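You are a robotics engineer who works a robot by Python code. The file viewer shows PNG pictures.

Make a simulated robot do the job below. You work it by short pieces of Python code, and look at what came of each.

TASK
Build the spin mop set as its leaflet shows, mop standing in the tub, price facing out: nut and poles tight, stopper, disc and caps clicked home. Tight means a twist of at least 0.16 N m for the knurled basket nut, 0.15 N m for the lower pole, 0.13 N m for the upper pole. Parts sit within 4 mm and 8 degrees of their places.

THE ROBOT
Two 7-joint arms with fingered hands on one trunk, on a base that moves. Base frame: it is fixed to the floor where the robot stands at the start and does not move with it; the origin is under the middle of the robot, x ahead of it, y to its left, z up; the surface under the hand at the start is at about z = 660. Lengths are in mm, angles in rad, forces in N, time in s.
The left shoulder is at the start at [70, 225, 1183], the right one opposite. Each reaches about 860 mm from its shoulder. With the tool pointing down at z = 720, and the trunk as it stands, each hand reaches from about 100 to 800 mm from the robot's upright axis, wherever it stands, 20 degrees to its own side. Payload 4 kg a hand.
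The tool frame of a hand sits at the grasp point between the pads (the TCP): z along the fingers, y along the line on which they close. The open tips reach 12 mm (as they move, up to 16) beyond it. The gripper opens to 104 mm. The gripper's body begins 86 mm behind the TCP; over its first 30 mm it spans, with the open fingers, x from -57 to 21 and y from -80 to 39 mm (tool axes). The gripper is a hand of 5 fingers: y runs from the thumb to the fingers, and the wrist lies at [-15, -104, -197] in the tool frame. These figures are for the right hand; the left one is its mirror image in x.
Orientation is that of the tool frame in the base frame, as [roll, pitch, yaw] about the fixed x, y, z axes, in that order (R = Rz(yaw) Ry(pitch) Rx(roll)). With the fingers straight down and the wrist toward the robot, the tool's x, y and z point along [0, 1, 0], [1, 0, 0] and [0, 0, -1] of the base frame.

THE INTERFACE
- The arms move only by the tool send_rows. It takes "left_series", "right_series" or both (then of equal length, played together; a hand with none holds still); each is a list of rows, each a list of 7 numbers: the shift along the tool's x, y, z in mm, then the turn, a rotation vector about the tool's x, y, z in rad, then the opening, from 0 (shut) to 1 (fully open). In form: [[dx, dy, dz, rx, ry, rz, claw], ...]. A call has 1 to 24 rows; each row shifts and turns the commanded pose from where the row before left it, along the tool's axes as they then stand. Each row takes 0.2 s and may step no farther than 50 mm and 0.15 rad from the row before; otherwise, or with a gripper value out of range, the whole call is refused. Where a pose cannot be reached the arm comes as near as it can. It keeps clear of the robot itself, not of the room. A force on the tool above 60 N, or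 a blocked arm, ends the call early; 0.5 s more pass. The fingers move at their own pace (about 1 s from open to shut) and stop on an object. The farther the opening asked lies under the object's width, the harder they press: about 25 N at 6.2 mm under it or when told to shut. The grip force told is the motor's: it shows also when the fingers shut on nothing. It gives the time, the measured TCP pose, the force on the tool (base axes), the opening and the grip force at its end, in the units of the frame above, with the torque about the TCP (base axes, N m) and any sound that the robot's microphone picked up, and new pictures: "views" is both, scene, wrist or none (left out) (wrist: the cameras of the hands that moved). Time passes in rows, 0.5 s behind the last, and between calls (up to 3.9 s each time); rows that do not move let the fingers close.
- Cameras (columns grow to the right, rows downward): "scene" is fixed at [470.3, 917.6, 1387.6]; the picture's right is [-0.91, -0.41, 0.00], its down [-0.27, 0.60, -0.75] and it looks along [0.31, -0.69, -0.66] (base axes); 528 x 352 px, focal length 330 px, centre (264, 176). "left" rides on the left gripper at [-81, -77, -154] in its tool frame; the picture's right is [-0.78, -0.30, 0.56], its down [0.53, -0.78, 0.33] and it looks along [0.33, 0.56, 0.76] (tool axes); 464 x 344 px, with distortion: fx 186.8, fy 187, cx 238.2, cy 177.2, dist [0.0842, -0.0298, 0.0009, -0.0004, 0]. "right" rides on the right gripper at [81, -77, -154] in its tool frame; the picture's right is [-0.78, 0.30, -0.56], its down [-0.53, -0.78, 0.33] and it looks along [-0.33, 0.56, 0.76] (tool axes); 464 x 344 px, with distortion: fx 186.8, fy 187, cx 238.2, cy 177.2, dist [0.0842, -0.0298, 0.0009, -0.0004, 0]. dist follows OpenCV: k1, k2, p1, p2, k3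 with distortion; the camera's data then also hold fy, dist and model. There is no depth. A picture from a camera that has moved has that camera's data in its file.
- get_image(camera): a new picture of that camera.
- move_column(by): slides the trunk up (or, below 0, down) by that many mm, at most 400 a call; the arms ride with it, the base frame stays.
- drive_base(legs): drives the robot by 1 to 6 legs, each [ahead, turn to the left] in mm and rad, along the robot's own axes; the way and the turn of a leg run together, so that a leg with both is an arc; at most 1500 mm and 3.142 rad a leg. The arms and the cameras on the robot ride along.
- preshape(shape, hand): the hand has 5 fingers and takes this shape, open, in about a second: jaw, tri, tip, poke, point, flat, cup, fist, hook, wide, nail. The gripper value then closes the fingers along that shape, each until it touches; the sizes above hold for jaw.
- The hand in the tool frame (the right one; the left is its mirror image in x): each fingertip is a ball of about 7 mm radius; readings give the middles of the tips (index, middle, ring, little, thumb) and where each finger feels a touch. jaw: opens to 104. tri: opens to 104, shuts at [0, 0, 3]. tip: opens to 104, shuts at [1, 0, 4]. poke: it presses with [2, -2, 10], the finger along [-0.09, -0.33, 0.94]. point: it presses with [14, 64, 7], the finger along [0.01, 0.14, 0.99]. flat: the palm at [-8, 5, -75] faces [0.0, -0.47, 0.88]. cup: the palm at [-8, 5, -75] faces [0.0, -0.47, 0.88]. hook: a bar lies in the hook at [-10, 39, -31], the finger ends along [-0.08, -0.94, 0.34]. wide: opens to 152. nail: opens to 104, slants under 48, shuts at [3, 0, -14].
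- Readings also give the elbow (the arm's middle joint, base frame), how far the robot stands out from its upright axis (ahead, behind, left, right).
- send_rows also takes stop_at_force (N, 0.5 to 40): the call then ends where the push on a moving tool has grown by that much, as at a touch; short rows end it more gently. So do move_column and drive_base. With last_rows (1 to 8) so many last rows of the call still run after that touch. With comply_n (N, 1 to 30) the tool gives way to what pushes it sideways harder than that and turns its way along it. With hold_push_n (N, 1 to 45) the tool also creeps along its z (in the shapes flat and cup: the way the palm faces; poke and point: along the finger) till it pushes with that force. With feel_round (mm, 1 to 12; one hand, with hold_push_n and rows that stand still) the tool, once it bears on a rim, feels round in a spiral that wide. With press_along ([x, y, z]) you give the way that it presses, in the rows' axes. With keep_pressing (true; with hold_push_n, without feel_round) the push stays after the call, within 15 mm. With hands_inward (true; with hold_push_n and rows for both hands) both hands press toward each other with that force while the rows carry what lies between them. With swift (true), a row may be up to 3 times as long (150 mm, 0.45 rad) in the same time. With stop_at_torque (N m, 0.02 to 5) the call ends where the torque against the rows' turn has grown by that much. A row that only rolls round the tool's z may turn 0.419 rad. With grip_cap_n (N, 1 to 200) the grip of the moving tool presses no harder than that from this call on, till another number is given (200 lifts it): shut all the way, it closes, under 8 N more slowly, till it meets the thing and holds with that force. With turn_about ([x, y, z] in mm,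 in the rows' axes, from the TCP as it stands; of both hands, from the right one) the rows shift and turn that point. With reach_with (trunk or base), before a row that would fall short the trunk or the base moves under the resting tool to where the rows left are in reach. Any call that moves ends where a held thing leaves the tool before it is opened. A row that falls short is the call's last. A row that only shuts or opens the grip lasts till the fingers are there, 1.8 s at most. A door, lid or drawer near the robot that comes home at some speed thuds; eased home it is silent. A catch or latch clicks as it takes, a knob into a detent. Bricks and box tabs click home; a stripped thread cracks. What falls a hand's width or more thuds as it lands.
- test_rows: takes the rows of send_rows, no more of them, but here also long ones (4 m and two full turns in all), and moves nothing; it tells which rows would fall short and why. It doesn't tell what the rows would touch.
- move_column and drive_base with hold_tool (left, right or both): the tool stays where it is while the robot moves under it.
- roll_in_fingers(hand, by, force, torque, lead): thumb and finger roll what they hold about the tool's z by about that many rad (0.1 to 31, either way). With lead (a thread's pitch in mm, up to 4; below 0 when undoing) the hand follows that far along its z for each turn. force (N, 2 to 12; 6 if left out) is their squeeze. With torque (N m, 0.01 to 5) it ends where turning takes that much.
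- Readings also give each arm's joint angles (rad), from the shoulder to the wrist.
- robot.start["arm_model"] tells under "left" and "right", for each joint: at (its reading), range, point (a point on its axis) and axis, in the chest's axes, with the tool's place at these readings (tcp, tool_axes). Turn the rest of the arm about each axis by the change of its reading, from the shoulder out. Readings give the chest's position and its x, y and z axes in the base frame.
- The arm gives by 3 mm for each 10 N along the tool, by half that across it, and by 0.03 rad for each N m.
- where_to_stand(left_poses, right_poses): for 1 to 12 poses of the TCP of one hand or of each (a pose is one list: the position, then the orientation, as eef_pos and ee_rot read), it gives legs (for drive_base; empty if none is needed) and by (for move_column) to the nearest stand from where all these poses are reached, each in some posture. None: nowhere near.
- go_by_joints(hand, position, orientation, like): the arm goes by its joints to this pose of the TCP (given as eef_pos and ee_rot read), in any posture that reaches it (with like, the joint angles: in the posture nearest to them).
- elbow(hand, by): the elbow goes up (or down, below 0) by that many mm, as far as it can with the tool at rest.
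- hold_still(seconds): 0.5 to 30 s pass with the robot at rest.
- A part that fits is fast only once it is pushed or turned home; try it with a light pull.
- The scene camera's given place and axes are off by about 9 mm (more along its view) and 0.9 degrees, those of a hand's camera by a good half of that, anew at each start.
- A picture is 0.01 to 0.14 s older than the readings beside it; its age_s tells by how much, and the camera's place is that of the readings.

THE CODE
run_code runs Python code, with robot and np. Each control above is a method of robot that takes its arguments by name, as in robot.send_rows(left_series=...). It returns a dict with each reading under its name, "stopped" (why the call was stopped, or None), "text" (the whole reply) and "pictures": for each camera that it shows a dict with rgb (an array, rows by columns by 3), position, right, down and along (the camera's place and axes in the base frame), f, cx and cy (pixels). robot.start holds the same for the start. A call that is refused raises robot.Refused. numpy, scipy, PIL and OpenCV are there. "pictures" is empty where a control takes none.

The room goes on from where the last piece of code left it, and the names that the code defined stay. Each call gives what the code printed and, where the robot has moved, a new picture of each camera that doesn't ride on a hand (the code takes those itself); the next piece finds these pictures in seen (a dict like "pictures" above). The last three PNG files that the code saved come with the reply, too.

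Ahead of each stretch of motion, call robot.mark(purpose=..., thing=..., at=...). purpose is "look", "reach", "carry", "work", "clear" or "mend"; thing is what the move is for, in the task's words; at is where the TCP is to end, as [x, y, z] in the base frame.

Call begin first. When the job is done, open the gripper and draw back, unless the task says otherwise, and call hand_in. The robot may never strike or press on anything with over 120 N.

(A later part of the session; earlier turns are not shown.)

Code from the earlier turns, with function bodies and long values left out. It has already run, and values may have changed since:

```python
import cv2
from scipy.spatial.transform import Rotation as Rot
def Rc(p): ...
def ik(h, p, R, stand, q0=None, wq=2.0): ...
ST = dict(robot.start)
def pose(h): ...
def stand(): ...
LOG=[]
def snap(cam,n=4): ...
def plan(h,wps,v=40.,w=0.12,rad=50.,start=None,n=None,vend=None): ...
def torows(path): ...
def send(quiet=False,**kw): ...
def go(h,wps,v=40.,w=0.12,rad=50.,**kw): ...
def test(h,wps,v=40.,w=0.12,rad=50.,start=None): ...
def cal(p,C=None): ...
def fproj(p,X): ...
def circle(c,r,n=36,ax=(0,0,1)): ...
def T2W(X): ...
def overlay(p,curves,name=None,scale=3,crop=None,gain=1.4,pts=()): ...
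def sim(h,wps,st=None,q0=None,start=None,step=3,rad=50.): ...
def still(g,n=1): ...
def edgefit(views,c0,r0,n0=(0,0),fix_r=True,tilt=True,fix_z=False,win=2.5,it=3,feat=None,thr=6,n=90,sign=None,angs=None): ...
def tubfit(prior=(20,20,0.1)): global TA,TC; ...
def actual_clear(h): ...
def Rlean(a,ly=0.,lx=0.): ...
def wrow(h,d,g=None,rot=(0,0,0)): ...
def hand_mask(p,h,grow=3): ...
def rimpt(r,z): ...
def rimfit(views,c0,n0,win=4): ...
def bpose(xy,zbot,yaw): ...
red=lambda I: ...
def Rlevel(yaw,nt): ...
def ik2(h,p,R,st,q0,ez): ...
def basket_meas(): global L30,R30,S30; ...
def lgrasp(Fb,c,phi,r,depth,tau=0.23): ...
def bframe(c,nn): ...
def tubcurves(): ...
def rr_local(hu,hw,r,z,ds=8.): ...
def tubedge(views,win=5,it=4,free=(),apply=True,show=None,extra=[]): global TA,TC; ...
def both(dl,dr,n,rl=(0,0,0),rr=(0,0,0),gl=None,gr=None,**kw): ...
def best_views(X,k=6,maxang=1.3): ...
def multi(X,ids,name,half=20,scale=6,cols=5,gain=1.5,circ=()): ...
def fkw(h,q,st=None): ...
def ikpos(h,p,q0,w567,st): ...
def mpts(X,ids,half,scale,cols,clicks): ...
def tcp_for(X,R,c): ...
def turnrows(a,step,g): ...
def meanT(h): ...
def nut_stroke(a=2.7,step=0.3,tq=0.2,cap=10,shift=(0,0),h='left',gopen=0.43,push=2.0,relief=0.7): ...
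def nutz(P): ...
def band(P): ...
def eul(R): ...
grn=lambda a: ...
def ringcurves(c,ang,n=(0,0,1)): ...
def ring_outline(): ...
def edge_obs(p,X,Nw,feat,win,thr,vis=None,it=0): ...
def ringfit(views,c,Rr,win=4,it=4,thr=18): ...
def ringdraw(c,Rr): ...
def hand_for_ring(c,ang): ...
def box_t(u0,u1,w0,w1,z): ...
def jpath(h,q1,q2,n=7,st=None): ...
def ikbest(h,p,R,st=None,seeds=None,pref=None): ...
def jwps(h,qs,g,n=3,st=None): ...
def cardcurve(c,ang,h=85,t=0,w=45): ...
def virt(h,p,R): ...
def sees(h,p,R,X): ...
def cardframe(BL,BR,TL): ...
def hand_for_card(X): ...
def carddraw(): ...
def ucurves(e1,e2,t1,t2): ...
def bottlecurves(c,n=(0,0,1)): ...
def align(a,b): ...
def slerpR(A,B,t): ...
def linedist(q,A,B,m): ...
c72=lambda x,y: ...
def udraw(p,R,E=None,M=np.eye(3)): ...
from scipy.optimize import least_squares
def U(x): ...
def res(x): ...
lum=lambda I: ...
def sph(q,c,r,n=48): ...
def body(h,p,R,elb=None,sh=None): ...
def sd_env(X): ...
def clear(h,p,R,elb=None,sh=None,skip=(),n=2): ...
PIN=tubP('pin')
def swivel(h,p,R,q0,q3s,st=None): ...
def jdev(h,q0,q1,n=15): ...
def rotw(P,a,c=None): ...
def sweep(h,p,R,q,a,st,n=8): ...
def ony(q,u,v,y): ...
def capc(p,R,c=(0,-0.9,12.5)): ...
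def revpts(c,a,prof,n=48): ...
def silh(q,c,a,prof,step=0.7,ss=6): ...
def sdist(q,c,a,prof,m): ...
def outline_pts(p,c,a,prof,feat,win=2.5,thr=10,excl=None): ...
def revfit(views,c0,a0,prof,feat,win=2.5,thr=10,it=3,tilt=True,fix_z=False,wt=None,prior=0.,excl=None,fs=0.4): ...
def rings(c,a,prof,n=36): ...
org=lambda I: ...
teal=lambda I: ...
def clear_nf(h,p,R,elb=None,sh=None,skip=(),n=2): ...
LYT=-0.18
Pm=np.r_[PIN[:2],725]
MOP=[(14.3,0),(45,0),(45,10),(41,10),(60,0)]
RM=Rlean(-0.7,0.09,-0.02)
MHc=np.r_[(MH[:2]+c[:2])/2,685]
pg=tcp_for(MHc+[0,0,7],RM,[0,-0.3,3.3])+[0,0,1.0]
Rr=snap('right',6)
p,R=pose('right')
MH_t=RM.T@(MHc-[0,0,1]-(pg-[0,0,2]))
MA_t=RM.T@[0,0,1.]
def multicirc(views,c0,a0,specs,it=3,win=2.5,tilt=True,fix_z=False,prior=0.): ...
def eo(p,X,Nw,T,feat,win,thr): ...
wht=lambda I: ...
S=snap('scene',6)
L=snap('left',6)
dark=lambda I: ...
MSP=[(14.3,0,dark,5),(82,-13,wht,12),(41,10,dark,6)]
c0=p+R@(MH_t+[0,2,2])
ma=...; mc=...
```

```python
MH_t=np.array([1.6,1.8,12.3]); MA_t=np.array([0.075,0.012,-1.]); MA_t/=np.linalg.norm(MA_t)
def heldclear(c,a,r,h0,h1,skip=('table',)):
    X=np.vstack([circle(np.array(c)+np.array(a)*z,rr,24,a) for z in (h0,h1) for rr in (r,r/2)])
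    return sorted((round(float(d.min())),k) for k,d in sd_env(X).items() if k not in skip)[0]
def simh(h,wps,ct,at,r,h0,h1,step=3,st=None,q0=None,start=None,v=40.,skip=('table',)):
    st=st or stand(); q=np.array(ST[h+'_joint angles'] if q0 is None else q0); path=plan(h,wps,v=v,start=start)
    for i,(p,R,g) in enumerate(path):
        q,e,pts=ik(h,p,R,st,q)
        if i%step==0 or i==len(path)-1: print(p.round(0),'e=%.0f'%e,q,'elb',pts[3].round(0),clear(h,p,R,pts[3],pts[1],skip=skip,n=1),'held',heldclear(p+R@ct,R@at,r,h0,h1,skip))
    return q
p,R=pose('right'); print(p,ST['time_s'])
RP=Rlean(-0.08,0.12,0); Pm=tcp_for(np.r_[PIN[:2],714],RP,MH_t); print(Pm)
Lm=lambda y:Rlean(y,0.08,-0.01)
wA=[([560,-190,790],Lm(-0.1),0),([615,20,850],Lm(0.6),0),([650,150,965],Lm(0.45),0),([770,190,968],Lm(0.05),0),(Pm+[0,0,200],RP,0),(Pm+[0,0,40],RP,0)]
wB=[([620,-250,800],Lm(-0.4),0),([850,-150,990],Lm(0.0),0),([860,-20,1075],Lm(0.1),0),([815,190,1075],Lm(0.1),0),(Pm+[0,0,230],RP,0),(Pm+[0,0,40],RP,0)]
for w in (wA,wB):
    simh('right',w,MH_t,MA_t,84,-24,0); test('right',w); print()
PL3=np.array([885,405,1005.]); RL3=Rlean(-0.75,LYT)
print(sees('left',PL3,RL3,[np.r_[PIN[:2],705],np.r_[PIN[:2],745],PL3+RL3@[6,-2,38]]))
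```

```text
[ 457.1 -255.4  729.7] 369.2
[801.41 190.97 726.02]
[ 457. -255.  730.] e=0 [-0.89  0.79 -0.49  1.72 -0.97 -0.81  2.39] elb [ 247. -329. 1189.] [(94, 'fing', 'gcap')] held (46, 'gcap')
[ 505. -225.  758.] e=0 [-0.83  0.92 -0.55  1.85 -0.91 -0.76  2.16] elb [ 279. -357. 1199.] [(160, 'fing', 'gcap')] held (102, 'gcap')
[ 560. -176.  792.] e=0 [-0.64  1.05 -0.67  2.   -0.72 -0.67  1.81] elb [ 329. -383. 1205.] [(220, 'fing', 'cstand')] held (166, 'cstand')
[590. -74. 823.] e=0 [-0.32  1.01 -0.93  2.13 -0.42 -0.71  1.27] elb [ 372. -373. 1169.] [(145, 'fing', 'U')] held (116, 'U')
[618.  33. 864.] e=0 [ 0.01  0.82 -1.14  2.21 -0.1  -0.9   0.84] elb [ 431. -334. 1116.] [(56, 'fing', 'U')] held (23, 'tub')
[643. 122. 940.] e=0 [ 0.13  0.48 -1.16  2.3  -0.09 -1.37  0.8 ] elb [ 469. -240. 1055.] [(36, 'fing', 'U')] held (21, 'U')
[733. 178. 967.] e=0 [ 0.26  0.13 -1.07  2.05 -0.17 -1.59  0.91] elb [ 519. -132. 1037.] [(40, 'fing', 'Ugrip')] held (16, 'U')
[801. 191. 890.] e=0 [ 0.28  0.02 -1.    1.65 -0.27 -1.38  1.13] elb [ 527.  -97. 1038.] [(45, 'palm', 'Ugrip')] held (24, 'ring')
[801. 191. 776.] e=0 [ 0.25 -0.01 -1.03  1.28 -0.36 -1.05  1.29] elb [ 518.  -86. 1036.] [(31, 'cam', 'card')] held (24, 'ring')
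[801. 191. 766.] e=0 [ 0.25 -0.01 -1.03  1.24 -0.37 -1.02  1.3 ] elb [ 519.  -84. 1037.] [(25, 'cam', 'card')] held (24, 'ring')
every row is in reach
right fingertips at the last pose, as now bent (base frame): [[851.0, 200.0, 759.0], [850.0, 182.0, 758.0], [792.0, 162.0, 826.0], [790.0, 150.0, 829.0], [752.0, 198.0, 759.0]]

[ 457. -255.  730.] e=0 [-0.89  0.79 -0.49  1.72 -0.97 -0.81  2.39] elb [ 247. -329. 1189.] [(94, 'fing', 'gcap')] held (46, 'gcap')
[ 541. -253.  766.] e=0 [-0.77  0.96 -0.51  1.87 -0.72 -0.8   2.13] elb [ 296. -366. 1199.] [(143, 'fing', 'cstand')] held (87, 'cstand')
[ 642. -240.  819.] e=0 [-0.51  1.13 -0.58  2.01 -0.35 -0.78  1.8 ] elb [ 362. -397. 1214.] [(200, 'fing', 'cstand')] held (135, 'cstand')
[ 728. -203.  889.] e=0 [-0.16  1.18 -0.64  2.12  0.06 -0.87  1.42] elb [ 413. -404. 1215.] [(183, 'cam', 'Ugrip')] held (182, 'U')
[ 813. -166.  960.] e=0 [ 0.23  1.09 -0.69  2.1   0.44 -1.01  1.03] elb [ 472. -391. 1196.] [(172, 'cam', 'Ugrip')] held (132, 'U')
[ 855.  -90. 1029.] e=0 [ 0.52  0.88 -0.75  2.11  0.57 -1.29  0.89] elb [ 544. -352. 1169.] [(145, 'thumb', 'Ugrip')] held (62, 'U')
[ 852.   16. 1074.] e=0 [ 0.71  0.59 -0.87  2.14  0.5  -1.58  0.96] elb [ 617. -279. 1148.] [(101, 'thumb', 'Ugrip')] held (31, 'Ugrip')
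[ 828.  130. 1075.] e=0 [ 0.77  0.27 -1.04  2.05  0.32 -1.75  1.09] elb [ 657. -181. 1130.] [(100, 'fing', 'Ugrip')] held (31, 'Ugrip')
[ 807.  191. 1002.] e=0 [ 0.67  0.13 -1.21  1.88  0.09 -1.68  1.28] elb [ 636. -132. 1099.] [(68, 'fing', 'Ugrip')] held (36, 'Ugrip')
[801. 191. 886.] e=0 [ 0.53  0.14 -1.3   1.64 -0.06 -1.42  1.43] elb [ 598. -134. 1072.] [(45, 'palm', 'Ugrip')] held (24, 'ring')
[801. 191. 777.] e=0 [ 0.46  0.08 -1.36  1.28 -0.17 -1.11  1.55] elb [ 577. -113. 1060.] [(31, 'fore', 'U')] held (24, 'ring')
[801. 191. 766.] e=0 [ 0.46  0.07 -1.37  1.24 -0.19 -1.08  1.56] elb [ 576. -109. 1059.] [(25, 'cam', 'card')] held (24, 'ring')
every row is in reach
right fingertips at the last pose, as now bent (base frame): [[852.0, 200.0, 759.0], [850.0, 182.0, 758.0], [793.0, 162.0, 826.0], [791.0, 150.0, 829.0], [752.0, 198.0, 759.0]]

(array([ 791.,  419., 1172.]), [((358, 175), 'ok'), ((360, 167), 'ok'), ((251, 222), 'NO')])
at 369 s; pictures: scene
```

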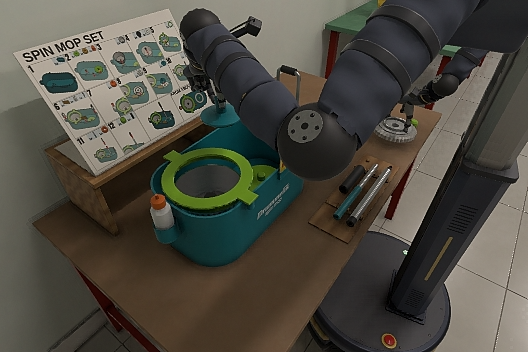

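```python
wA=[([555,-190,795],Lm(-0.1),0),([598,15,875],Lm(0.6),0),([622,175,978],Lm(0.5),0),([740,222,980],Lm(0.15),0),(Pm+[0,3,225],RP,0),(Pm+[0,0,150],RP,0)]
simh('right',wA,MH_t,MA_t,84,-24,0,step=2,v=34); test('right',wA)
sim('left',[(PL3,RL3,0)],step=5)
```

```text
[ 457. -255.  730.] e=0 [-0.89  0.79 -0.49  1.72 -0.97 -0.81  2.39] elb [ 247. -329. 1189.] [(94, 'fing', 'gcap')] held (46, 'gcap')
[ 482. -239.  746.] e=0 [-0.87  0.86 -0.52  1.8  -0.95 -0.78  2.27] elb [ 263. -345. 1196.] [(130, 'fing', 'gcap')] held (75, 'gcap')
[ 519. -214.  771.] e=0 [-0.8   0.97 -0.57  1.91 -0.87 -0.74  2.08] elb [ 293. -368. 1206.] [(178, 'fing', 'cstand')] held (123, 'gcap')
[ 552. -180.  797.] e=0 [-0.69  1.07 -0.65  2.02 -0.74 -0.69  1.84] elb [ 325. -385. 1211.] [(219, 'fing', 'cstand')] held (165, 'cstand')
[ 569. -123.  821.] e=0 [-0.53  1.07 -0.78  2.13 -0.59 -0.7   1.54] elb [ 347. -386. 1200.] [(204, 'fing', 'U')] held (167, 'U')
[582. -63. 845.] e=0 [-0.34  1.03 -0.93  2.22 -0.39 -0.74  1.21] elb [ 371. -378. 1177.] [(141, 'fing', 'U')] held (116, 'U')
[594.  -3. 869.] e=0 [-0.14  0.94 -1.07  2.28 -0.18 -0.84  0.92] elb [ 402. -360. 1145.] [(91, 'fing', 'U')] held (66, 'tub')
[604.  54. 900.] e=0 [-0.02  0.77 -1.13  2.33 -0.1  -1.05  0.79] elb [ 425. -321. 1104.] [(71, 'fing', 'U')] held (27, 'tub')
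[612. 109. 935.] e=0 [ 0.04  0.55 -1.16  2.36 -0.13 -1.31  0.75] elb [ 441. -260. 1062.] [(62, 'fing', 'U')] held (45, 'U')
[627. 162. 968.] e=0 [ 0.1   0.3  -1.19  2.31 -0.17 -1.52  0.73] elb [ 464. -186. 1035.] [(71, 'fing', 'U')] held (22, 'card')
[679. 198. 979.] e=0 [ 0.17  0.11 -1.13  2.15 -0.21 -1.61  0.79] elb [ 491. -123. 1030.] [(73, 'fing', 'U')] held (32, 'card')
[742. 213. 974.] e=0 [ 0.24 -0.01 -1.04  1.95 -0.26 -1.61  0.88] elb [ 515.  -84. 1035.] [(75, 'palm', 'Ugrip')] held (28, 'card')
[795. 196. 943.] e=0 [ 0.26 -0.03 -0.94  1.78 -0.29 -1.52  1.  ] elb [ 523.  -79. 1038.] [(54, 'palm', 'Ugrip')] held (37, 'card')
[801. 191. 885.] e=0 [ 0.23 -0.01 -0.94  1.64 -0.31 -1.35  1.08] elb [ 513.  -87. 1035.] [(46, 'palm', 'Ugrip')] held (23, 'ring')
[801. 191. 876.] e=0 [ 0.23 -0.   -0.95  1.61 -0.32 -1.32  1.09] elb [ 511.  -88. 1034.] [(47, 'palm', 'Ugrip')] held (24, 'ring')
every row is in reach
right fingertips at the last pose, as now bent (base frame): [[851.0, 200.0, 869.0], [850.0, 182.0, 868.0], [792.0, 162.0, 936.0], [790.0, 150.0, 939.0], [752.0, 199.0, 869.0]]
[ 855.  317. 1008.] e=0 [ 0.43  0.85 -0.54  1.87  1.18 -1.13 -0.08] elb [ 548.  585. 1155.] [(167, 'fing', 'ring'), (175, 'fing', 'tabB')]
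[ 885.  405. 1005.] e=0 [ 0.45  0.91 -0.45  1.63  1.41 -1.15 -0.42] elb [ 545.  600. 1174.] [(155, 'thumb', 'bottle'), (164, 'fing', 'ring')]
at 369 s; pictures: scene
```

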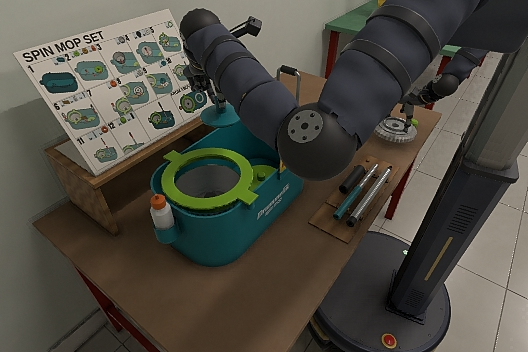

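```python
wA=[([555,-190,800],Lm(-0.1),0),([597,15,895],Lm(0.6),0),([620,170,992],Lm(0.5),0),([742,220,990],Lm(0.15),0),(Pm+[0,3,235],RP,0),(Pm+[0,0,120],RP,0)]
rr_=torows(plan('right',wA,v=36,w=0.11)); rl=torows(plan('left',[(PL3,RL3,0)],v=18)); rl+=still(0,len(rr_)-len(rl)); print(len(rr_))
r=send(left=rl,right=rr_)
Rr=snap('right',6); L=snap('left',6); S=snap('scene',4); print(Rr['id'],L['id'],S['id']); p,R=pose('right')
print(clear('right',Pm,RP,np.array(ST['right_elbow']),skip=('table',),n=4))
overlay(Rr,rings(p+R@MH_t,R@MA_t,[(14.3,0),(45,10),(82,-13)],60),'r.png',2,gain=1.2)
overlay(L,rings(p+R@MH_t,R@MA_t,[(14.3,0),(45,10),(82,-13)],60),'l.png',4,crop=(230,40,464,260),gain=1.2)
```

```text
27
t=373.6 stopped=None
 left p=[ 885.5  403.9 1006.1] yaw=-0.749 z=[-0.12, -0.129, -0.984] F=[0.8, 0.4, -1.3] T=[-0.02, 0.0, -0.03] gap=17.3 gf=22.1 elbow=[545.3, 601.3, 1174.9] q=[0.45, 0.92, -0.46, 1.64, 1.41, -1.14, -0.41]
 right p=[611.1 122.4 958.1] yaw=0.537 z=[-0.036, 0.069, -0.997] F=[0.8, 0.3, -0.6] T=[0.03, 0.0, -0.01] gap=91.9 gf=18.1 elbow=[443.1, -234.2, 1050.2] q=[0.04, 0.46, -1.16, 2.4, -0.13, -1.42, 0.71]
 left_touch: [[-6.7, 10.9, 3.1], [6.7, 10.0, 5.1], -, -, [0.1, -13.9, 3.0]] | right_touch: [[8.4, 46.3, 5.1], [-7.8, 45.5, 5.2], -, -, [0.9, -45.3, 3.9]] | right hand out of reach, approached as far as the arm can: row 3 (row 3: the arm would meet the robot's body; short by 30.0 mm and 0.017 rad) | left joints allow a turn about the tool's z of: [2.618, -3.142] | right joints allow a turn about the tool's z of: [0.0, -4.712]
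207 208 209
[(16, 'cam', 'card'), (23, 'flange', 'tub'), (40, 'fore', 'U'), (66, 'fore', 'Ugrip')]
at 374 s; pictures: scene, r.png, l.png
```

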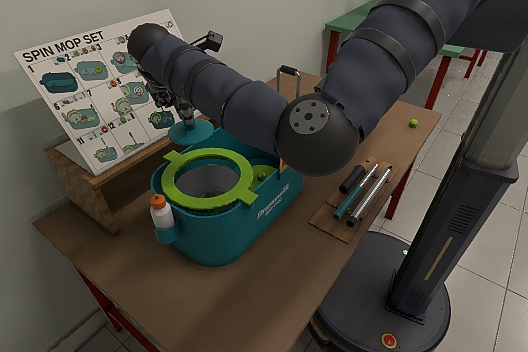

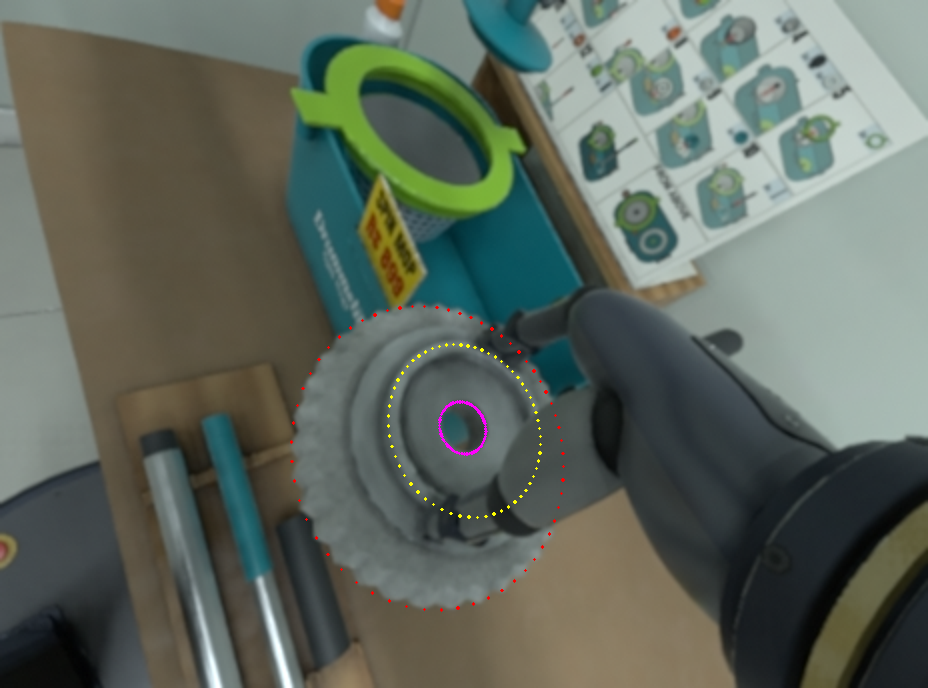

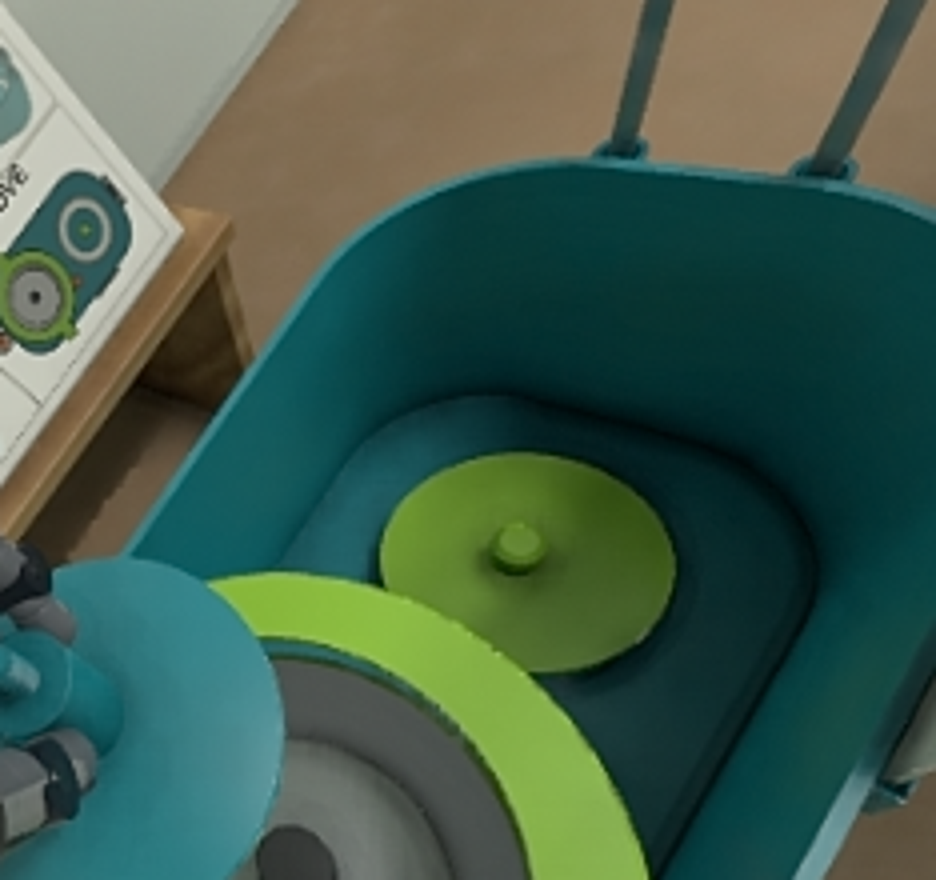

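```python
print(stand())
wA=[([662,168,982],Lm(0.45),0),([760,208,985],Lm(0.15),0),(Pm+[0,2,228],RP,0),(Pm+[0,0,120],RP,0)]
simh('right',wA,MH_t,MA_t,84,-24,0,step=1,v=30); test('right',wA,v=30)
```

```text
(360.3, 121.9, np.float64(-0.01860157495023858), 1353.3)
[611. 122. 958.] e=0 [ 0.04  0.46 -1.15  2.39 -0.13 -1.42  0.71] elb [ 444. -236. 1050.] [(66, 'fing', 'U')] held (36, 'card')
[618. 128. 961.] e=0 [ 0.06  0.43 -1.15  2.38 -0.13 -1.45  0.7 ] elb [ 449. -226. 1047.] [(62, 'fing', 'U')] held (30, 'card')
[638. 146. 971.] e=0 [ 0.1   0.34 -1.13  2.33 -0.12 -1.51  0.7 ] elb [ 465. -198. 1039.] [(54, 'fing', 'U')] held (24, 'card')
[659. 163. 978.] e=0 [ 0.14  0.25 -1.11  2.28 -0.12 -1.56  0.71] elb [ 480. -171. 1034.] [(52, 'fing', 'U')] held (31, 'card')
[684. 176. 982.] e=0 [ 0.18  0.18 -1.08  2.2  -0.13 -1.59  0.73] elb [ 494. -147. 1033.] [(53, 'fing', 'Ugrip')] held (28, 'U')
[710. 188. 983.] e=0 [ 0.22  0.11 -1.06  2.12 -0.16 -1.6   0.77] elb [ 506. -125. 1033.] [(56, 'fing', 'Ugrip')] held (29, 'U')
[737. 197. 982.] e=0 [ 0.25  0.05 -1.03  2.03 -0.19 -1.61  0.81] elb [ 517. -105. 1036.] [(63, 'fing', 'Ugrip')] held (35, 'U')
[764. 200. 976.] e=0 [ 0.27 -0.   -0.99  1.93 -0.22 -1.6   0.87] elb [ 525.  -89. 1038.] [(66, 'fing', 'Ugrip')] held (30, 'card')
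[786. 198. 959.] e=0 [ 0.27 -0.02 -0.96  1.84 -0.26 -1.55  0.95] elb [ 526.  -82. 1039.] [(60, 'palm', 'Ugrip')] held (30, 'card')
[799. 194. 934.] e=0 [ 0.26 -0.02 -0.94  1.76 -0.29 -1.49  1.01] elb [ 522.  -82. 1038.] [(50, 'palm', 'Ugrip')] held (40, 'card')
[801. 192. 906.] e=0 [ 0.24 -0.01 -0.94  1.69 -0.3  -1.41  1.05] elb [ 517.  -85. 1036.] [(46, 'palm', 'Ugrip')] held (28, 'ring')
[801. 192. 877.] e=0 [ 0.23 -0.01 -0.95  1.62 -0.32 -1.33  1.09] elb [ 512.  -88. 1035.] [(47, 'palm', 'Ugrip')] held (23, 'ring')
[801. 191. 854.] e=0 [ 0.22 -0.   -0.96  1.55 -0.33 -1.26  1.12] elb [ 509.  -88. 1034.] [(48, 'flange', 'Ugrip')] held (23, 'ring')
[801. 191. 846.] e=0 [ 0.22 -0.   -0.96  1.53 -0.34 -1.24  1.13] elb [ 509.  -88. 1034.] [(49, 'flange', 'Ugrip')] held (24, 'ring')
every row is in reach
right fingertips at the last pose, as now bent (base frame): [[851.0, 197.0, 843.0], [850.0, 179.0, 841.0], [794.0, 159.0, 910.0], [792.0, 147.0, 913.0], [752.0, 196.0, 843.0]]
at 374 s; pictures: scene
```

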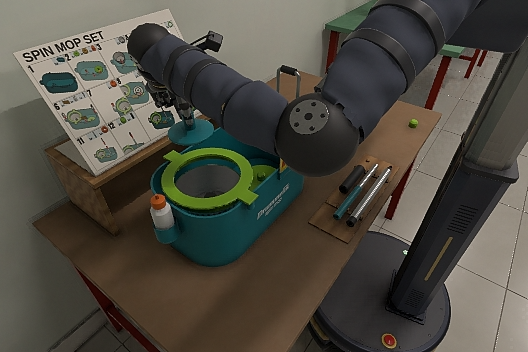

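```python
r=go('right',wA[:-1]+[(Pm+[0,0,100],RP,0)],v=30)
Rr=snap('right',6); L=snap('left',6); S=snap('scene',4); print(Rr['id'],L['id'],S['id']); p,R=pose('right')
print(clear('right',Pm,RP,np.array(ST['right_elbow']),skip=('table',),n=4))
overlay(Rr,rings(p+R@MH_t,R@MA_t,[(14.3,0),(45,10),(82,-13)],60),'r.png',2,gain=1.4)
overlay(L,rings(p+R@MH_t,R@MA_t,[(14.3,0),(45,10),(82,-13)],60),'l.png',4,crop=(230,20,464,260),gain=1.4)
```

```text
t=376.8 stopped=None
 right p=[802.  192.8 826.7] yaw=-0.083 z=[0.014, 0.118, -0.993] F=[-0.2, -0.1, 0.0] T=[0.03, 0.01, 0.0] gap=91.0 gf=17.9 elbow=[505.0, -86.3, 1033.3] q=[0.21, -0.01, -0.96, 1.46, -0.36, -1.18, 1.16]
 left_touch: [[-5.7, 11.3, 3.5], [6.7, 10.0, 6.3], -, -, [-0.1, -13.6, 3.7]] | right_touch: [[8.1, 45.9, 5.6], [-8.0, 45.1, 4.6], -, -, [0.9, -44.4, 3.7]] | right joints allow a turn about the tool's z of: [0.175, -1.396]
210 211 212
[(16, 'cam', 'card'), (23, 'flange', 'tub'), (44, 'fore', 'U'), (69, 'fore', 'Ugrip')]
at 377 s; pictures: scene, r.png, l.png
```

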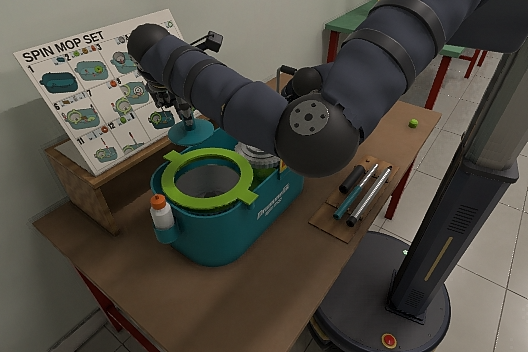

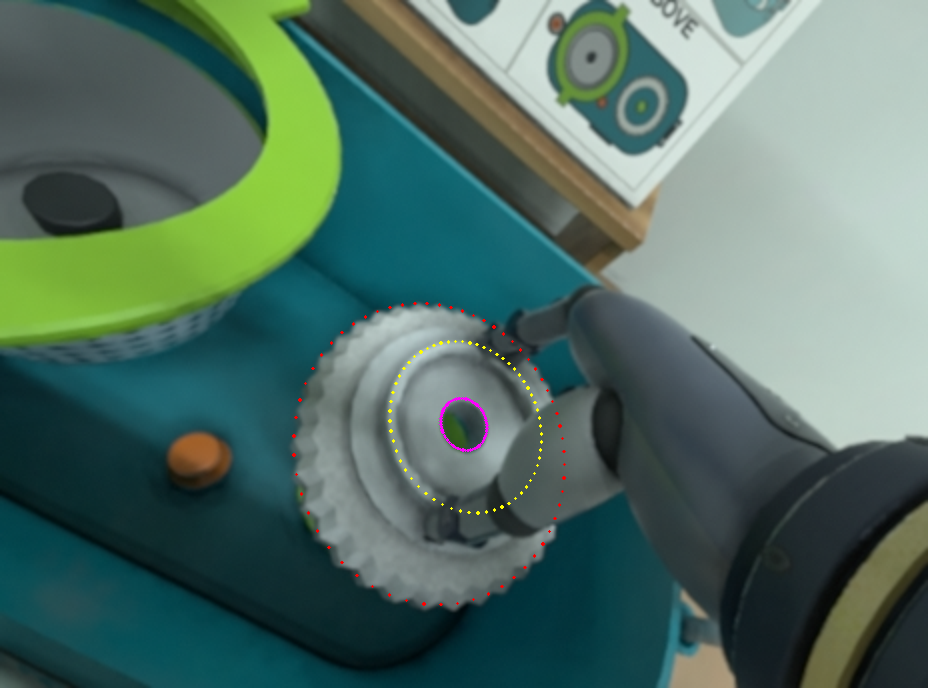

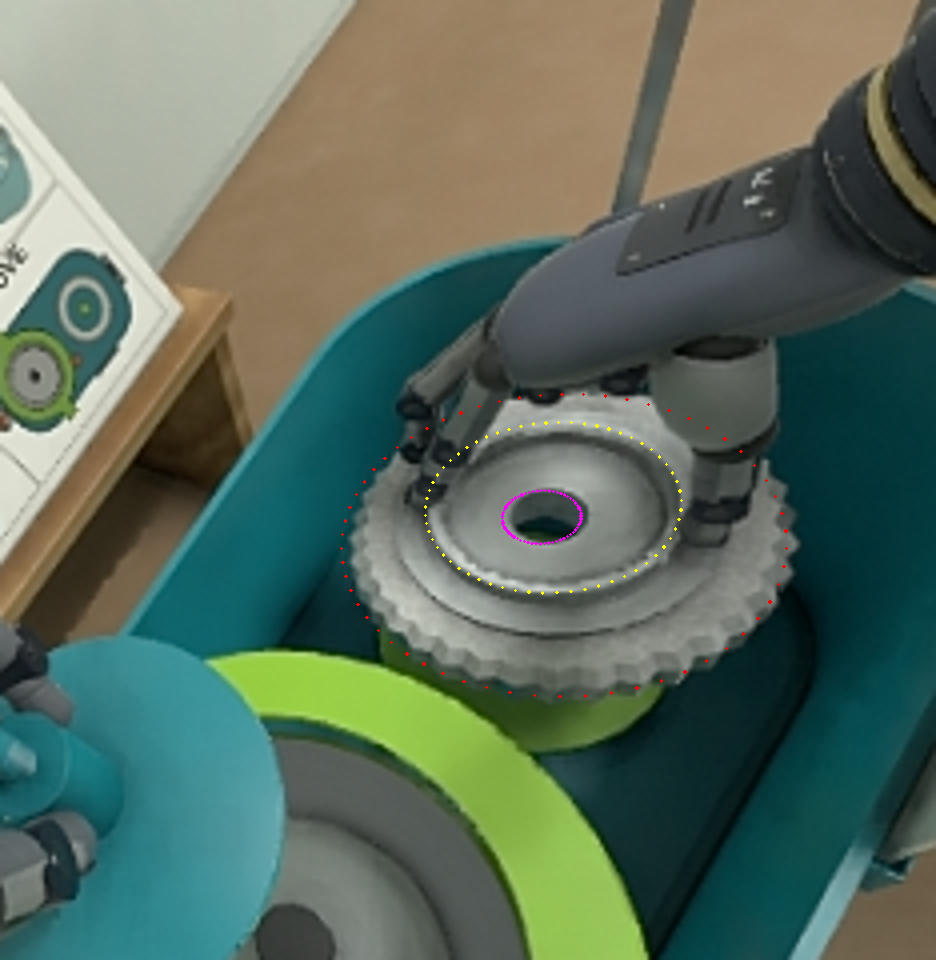

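```python
grn=lambda I:I[...,1]-I[...,2]
c,n,r_,e,k=edgefit([LOG[i] for i in (170,180,201,208)],np.r_[PIN[:2],690],62,fix_r=False,tilt=False,feat=grn,thr=12,win=4); print('green disc',c,r_,e,k)
GD=c.copy(); rG=r_
for i in (170,180,201,208): print(i,edgefit([LOG[i]],GD,rG,tilt=False,fix_z=True,feat=grn,thr=12)[0])
def samecam(p,ref):
    q=dict(p); 
    for k in ('position','right','down','along'): q[k]=ref[k]
    return q
L8=samecam(LOG[208],L); 
sh=cv2.phaseCorrelate(np.float32(lum(np.asarray(LOG[208]['rgb'],float)))[:150,20:220],np.float32(lum(np.asarray(L['rgb'],float)))[:150,20:220]); print('image shift',sh)
g8=edgefit([L8],GD,rG,tilt=False,fix_z=True,feat=grn,thr=12)[0]; print('disc in this camera pose',g8)
for vs in ([L],[Rr],[L,Rr]):
    mc,ma,n,e=multicirc(vs,p+R@MH_t,R@MA_t,MSP,win=3,it=4); print(mc,ma,n,e,'tool',R.T@(mc-p),R.T@ma)
multi(GD+[0,0,8],[170,180,201,208],'m.png',half=14,scale=12,cols=4,gain=1.5,circ=rings(GD,[0,0,1.],[(12,0),(12,13)]))
cd=[T2W([-131,w,z]) for w in (-103,-13) for z in (851,910)]
overlay(LOG[207],[np.linspace(cd[0],cd[1],8),np.linspace(cd[1],cd[3],12),np.linspace(cd[3],cd[2],8)],'r.png',8,crop=(160,70,240,170))
```

```text
green disc [803.28 194.04 682.65] 70.4460312313475 0.528969641125564 [87, 90, 90, 71]
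170 [803.94 193.88 682.65]
180 [803.51 194.16 682.65]
201 [802.71 194.   682.65]
208 [802.74 194.09 682.65]
image shift ((0.05794662544744256, -0.6239164006969276), 0.9843091992696126)
disc in this camera pose [802.14 195.71 682.65]
[801.73 188.86 805.18] [ 0.02 -0.01  1.  ] [72, 40, 60] 0.25 tool [-6.48 -0.04 20.9 ] [ 0.11  0.02 -0.99]
[804.4  193.94 810.86] [ 0.   -0.01  1.  ] [72, 19, 46] 0.21 tool [-0.55  2.23 15.89] [ 0.11  0.01 -0.99]
[802.17 195.52 815.58] [ 0.   -0.04  1.  ] [72, 34, 59, 72, 20, 37] 0.27 tool [ 1.38 -0.11 11.37] [ 0.08  0.01 -1.  ]
at 377 s; pictures: m.png, r.png
```

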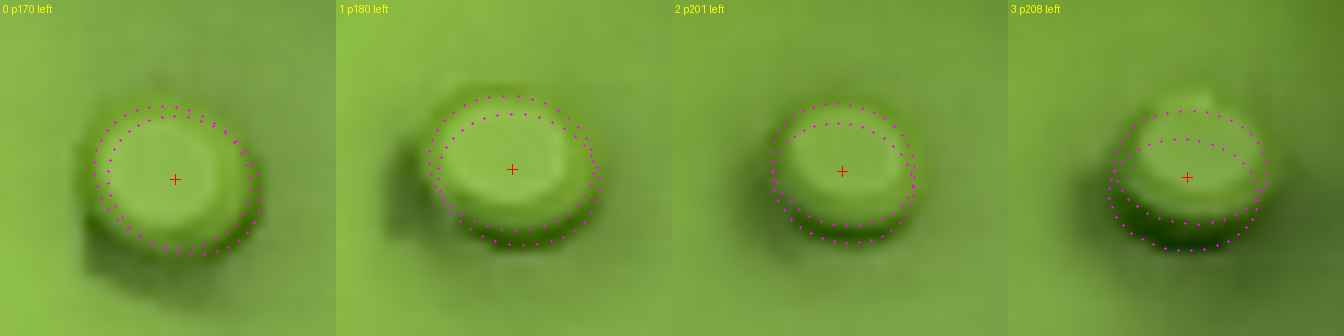

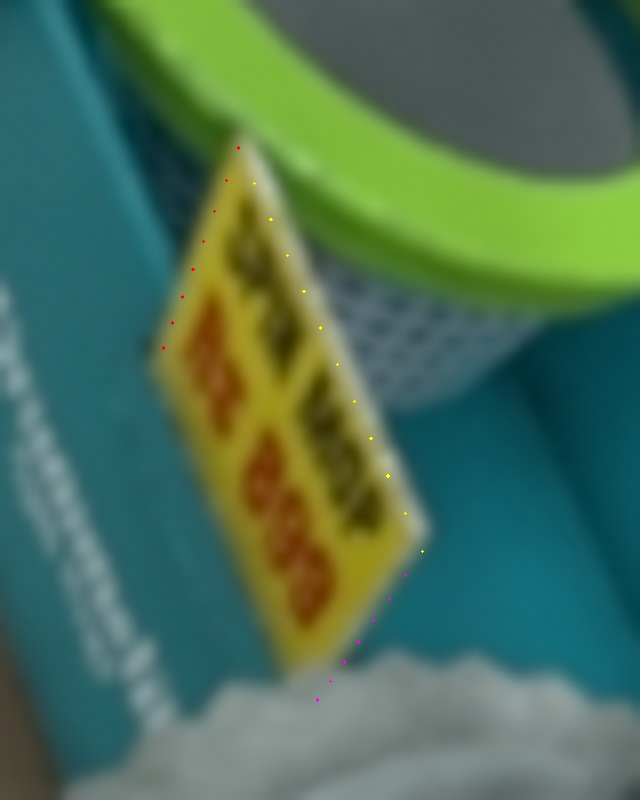

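```python
p,R=pose('right'); tgt=p+[0.2,-1.4,0]; tgt[2]=746
print(clear('right',np.r_[tgt[:2],719],R,np.array(ST['right_elbow']),skip=('table',),n=4))
r=go('right',[(tgt,R,0)],v=20)
Rr=snap('right',6); L=snap('left',6); S=snap('scene',4); print(Rr['id'],L['id'],S['id']); p,R=pose('right')
mc,ma,n,e=multicirc([L,Rr],p+R@MH_t,R@MA_t,MSP,win=3,it=4); print(mc,ma,n,e,'tool',R.T@(mc-p),R.T@ma)
overlay(Rr,rings(mc,ma,[(14.3,0),(45,10),(82,-13)],60)+[circle(np.r_[GD[:2],702],9.5)],'r.png',4,crop=(130,130,330,320),gain=1.4)
overlay(L,rings(mc,ma,[(14.3,0),(45,10),(82,-13)],60),'l.png',4,crop=(230,20,464,260),gain=1.4)
```

```text
[(16, 'cam', 'card'), (19, 'flange', 'tub'), (45, 'fore', 'U'), (66, 'cam', 'ring')]
t=378.4 stopped=None
 right p=[801.2 191.4 746.9] yaw=-0.085 z=[0.015, 0.118, -0.993] F=[-0.2, 0.1, -1.1] T=[-0.01, 0.0, -0.03] gap=89.9 gf=17.8 elbow=[517.4, -81.3, 1036.6] q=[0.26, -0.03, -1.04, 1.16, -0.4, -0.96, 1.35]
 left_touch: [[-7.1, 10.3, 2.3], [5.5, 10.8, 6.3], -, -, [2.4, -13.5, 3.1]] | right_touch: [[7.7, 46.4, 5.3], [-8.3, 46.8, 4.6], -, -, [1.1, -45.2, 2.7]] | right joints allow a turn about the tool's z of: [0.175, -1.222]
213 214 215
[802.34 193.63 734.66] [ 0.02 -0.05  1.  ] [72, 29, 62, 72, 18, 32] 0.45 tool [ 0.85  0.89 12.43] [ 0.07  0.03 -1.  ]
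at 378 s; pictures: scene, r.png, l.png
```

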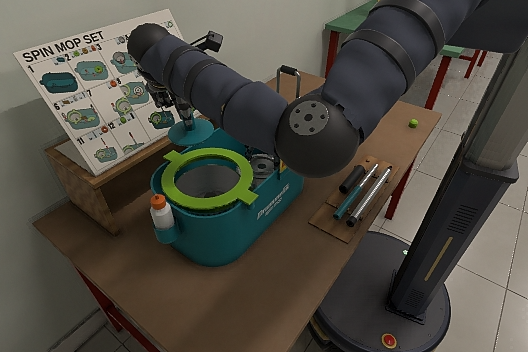

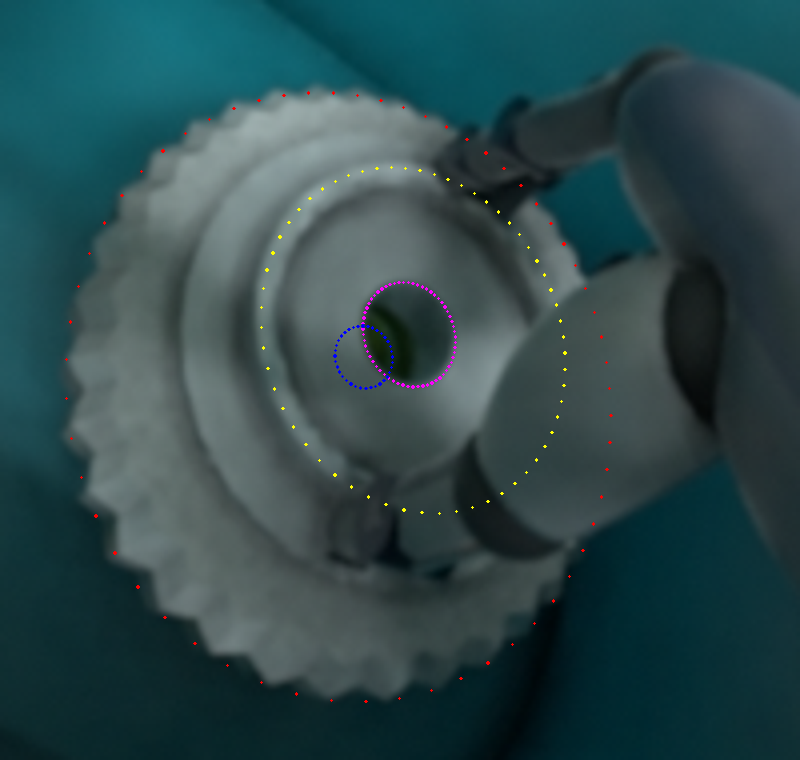

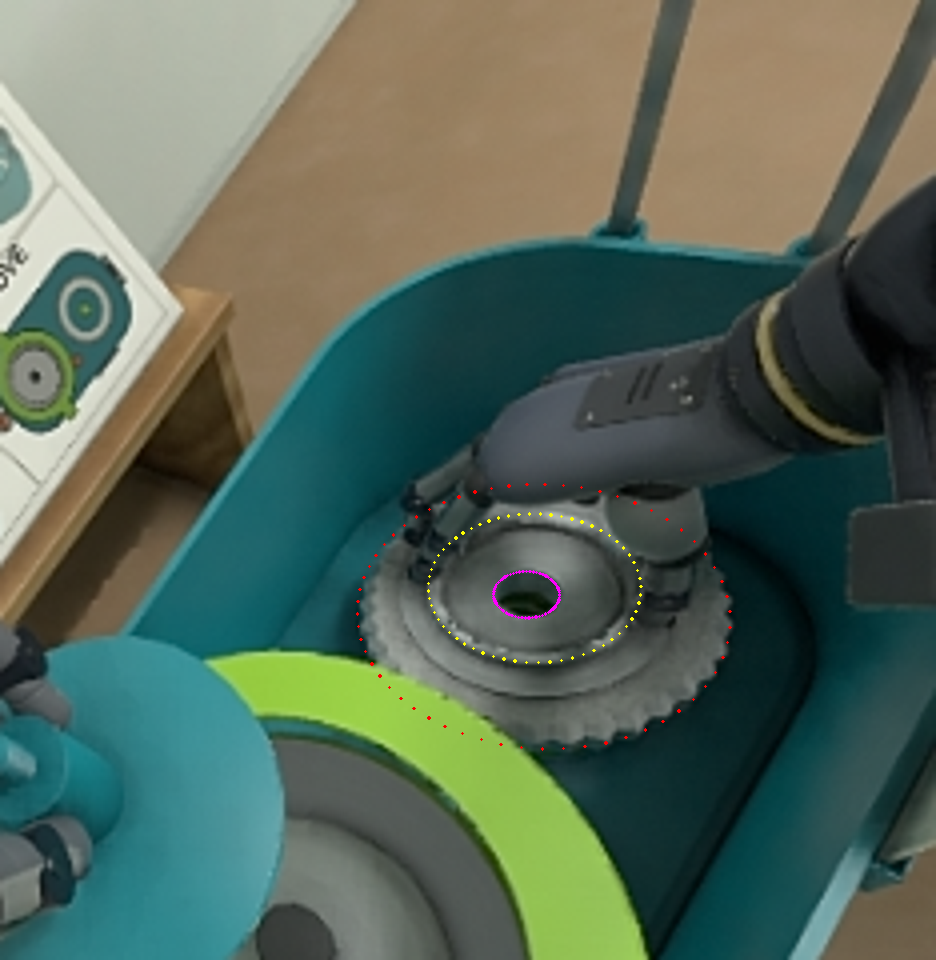

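```python
rows=[wrow('right',[0.3,-0.2,-3],0)]+[wrow('right',[0,0,-3],0,rot=[-0.003,0,0])]*7+[wrow('right',[0,0,-2],0)]*6
r=send(right=rows,stop_at_force=3)
Rr=snap('right',6); L=snap('left',6); print(Rr['id'],L['id']); p,R=pose('right')
mc,ma,n,e=multicirc([L,Rr],p+R@MH_t,R@MA_t,MSP,win=3,it=4); print(mc,ma,n,e,'tool',R.T@(mc-p),R.T@ma)
overlay(Rr,rings(mc,ma,[(14.3,0),(45,10),(82,-13)],60),'r.png',4,crop=(130,130,330,320),gain=1.8)
overlay(L,[],'l.png',4,crop=(230,60,464,300),gain=1.6)
```

```text
t=380.9 stopped=stopped in row 10 (right hand): the force on the tool changed by as much as was asked; the commanded pose now lies on the row's line, as far along as the tool got
 right p=[800.8 191.6 724.4] yaw=-0.082 z=[0.013, 0.101, -0.995] F=[0.2, 2.2, -0.1] T=[0.02, -0.05, -0.02] gap=90.2 gf=18.5 elbow=[545.7, -80.0, 1050.1] q=[0.36, -0.03, -1.22, 1.03, -0.34, -0.94, 1.52]
 left_touch: [[-6.8, 10.5, 2.9], [5.1, 9.8, 7.1], -, -, [-0.4, -13.5, 2.8]] | right_touch: [[8.2, 45.6, 4.7], [-6.2, 46.8, 5.9], -, -, [0.8, -44.9, 3.4]] | right joints allow a turn about the tool's z of: [0.175, -1.92] | stopped in row 10 (right hand): the force on the tool changed by as much as was asked; the commanded pose now lies on the row's line, as far along as the tool got
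216 217
[802.71 192.57 710.4 ] [ 0.04 -0.01  1.  ] [72, 26, 63, 72, 19, 40] 0.29 tool [-0.3   1.76 14.05] [ 0.1   0.04 -0.99]
at 381 s; pictures: scene, r.png, l.png
```

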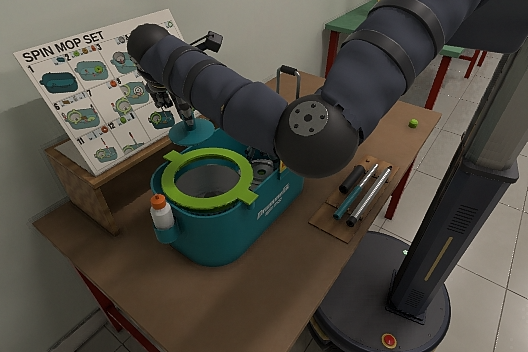

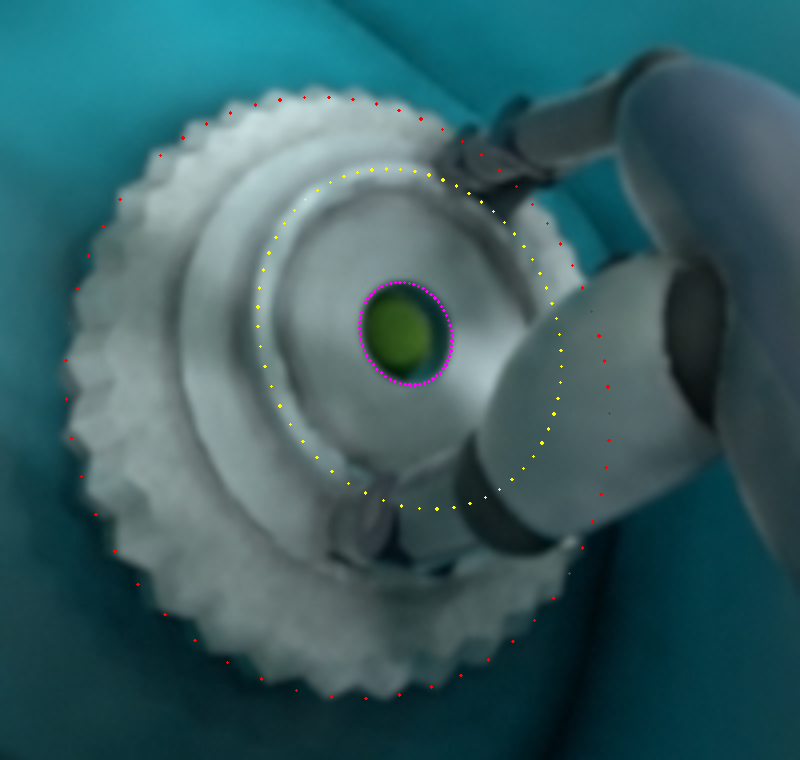

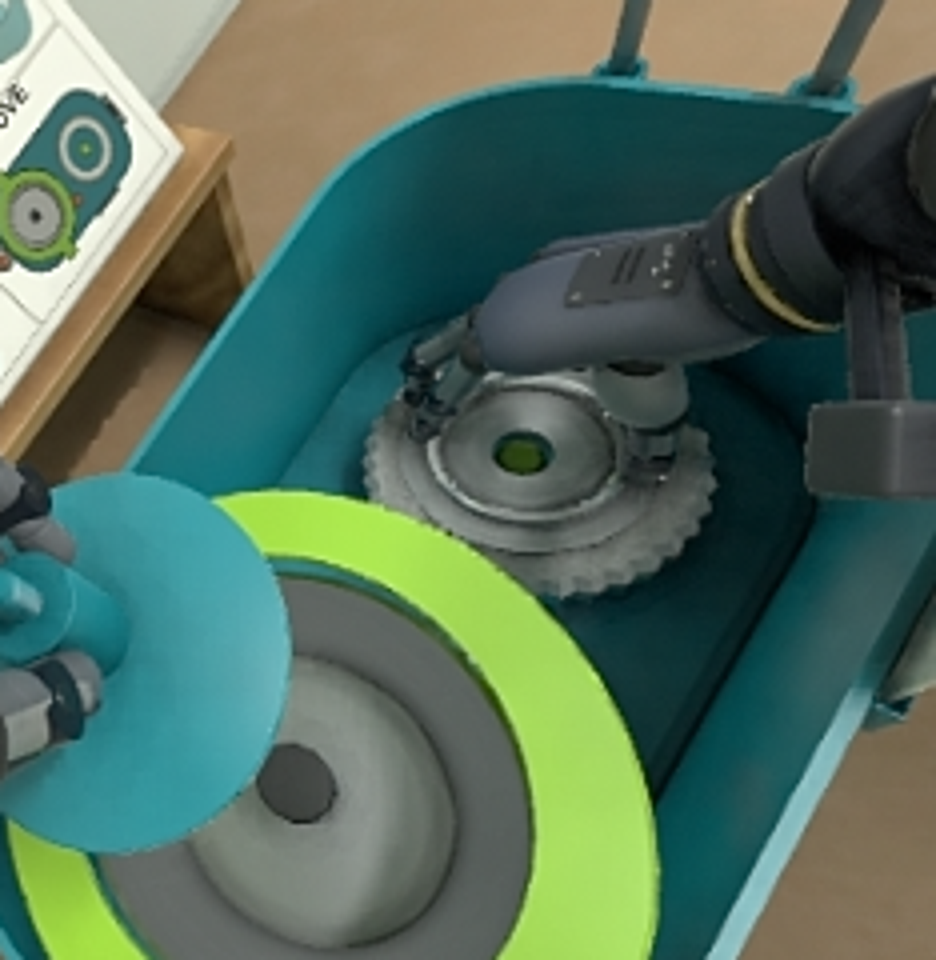

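```python
print(clear('right',p-[0,0,5],R,np.array(ST['right_elbow']),skip=('table',),n=4))
rows=[wrow('right',[0.2,1.3,-1],0)]+[wrow('right',[0,0,-1.5],0)]*5
r=send(right=rows,stop_at_force=3)
Rr=snap('right',6); L=snap('left',6); print(Rr['id'],L['id']); p,R=pose('right')
mc,ma,n,e=multicirc([L,Rr],p+R@MH_t,R@MA_t,MSP,win=3,it=4); print(mc,ma,n,e,'tool',R.T@(mc-p),R.T@ma)
overlay(L,[],'l.png',4,crop=(230,60,464,300),gain=1.6)
```

```text
[(15, 'cam', 'card'), (19, 'flange', 'tub'), (42, 'fore', 'U'), (64, 'cam', 'ring')]
t=382.2 stopped=stopped in row 4 (right hand): the force on the tool changed by as much as was asked; the commanded pose now lies on the row's line, as far along as the tool got
 right p=[803.1 191.1 721.7] yaw=-0.082 z=[0.013, 0.101, -0.995] F=[-0.1, 0.1, -1.1] T=[-0.07, -0.09, -0.02] gap=90.1 gf=18.0 elbow=[556.5, -78.6, 1049.4] q=[0.39, -0.03, -1.28, 1.02, -0.31, -0.95, 1.56]
 left_touch: [[-7.1, 9.9, 2.6], [4.8, 9.1, 7.2], -, -, [-0.9, -14.1, 2.7]] | right_touch: [[7.3, 46.7, 5.2], [-7.0, 45.8, 4.5], -, -, [1.1, -44.2, 3.1]] | right joints allow a turn about the tool's z of: [0.175, -1.92] | stopped in row 4 (right hand): the force on the tool changed by as much as was asked; the commanded pose now lies on the row's line, as far along as the tool got
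218 219
[803.03 194.41 708.59] [ 0.02 -0.03  1.  ] [72, 23, 64, 72, 17, 23] 0.49 tool [ 1.95 -0.4  13.38] [ 0.07  0.02 -1.  ]
at 382 s; pictures: scene, l.png
```

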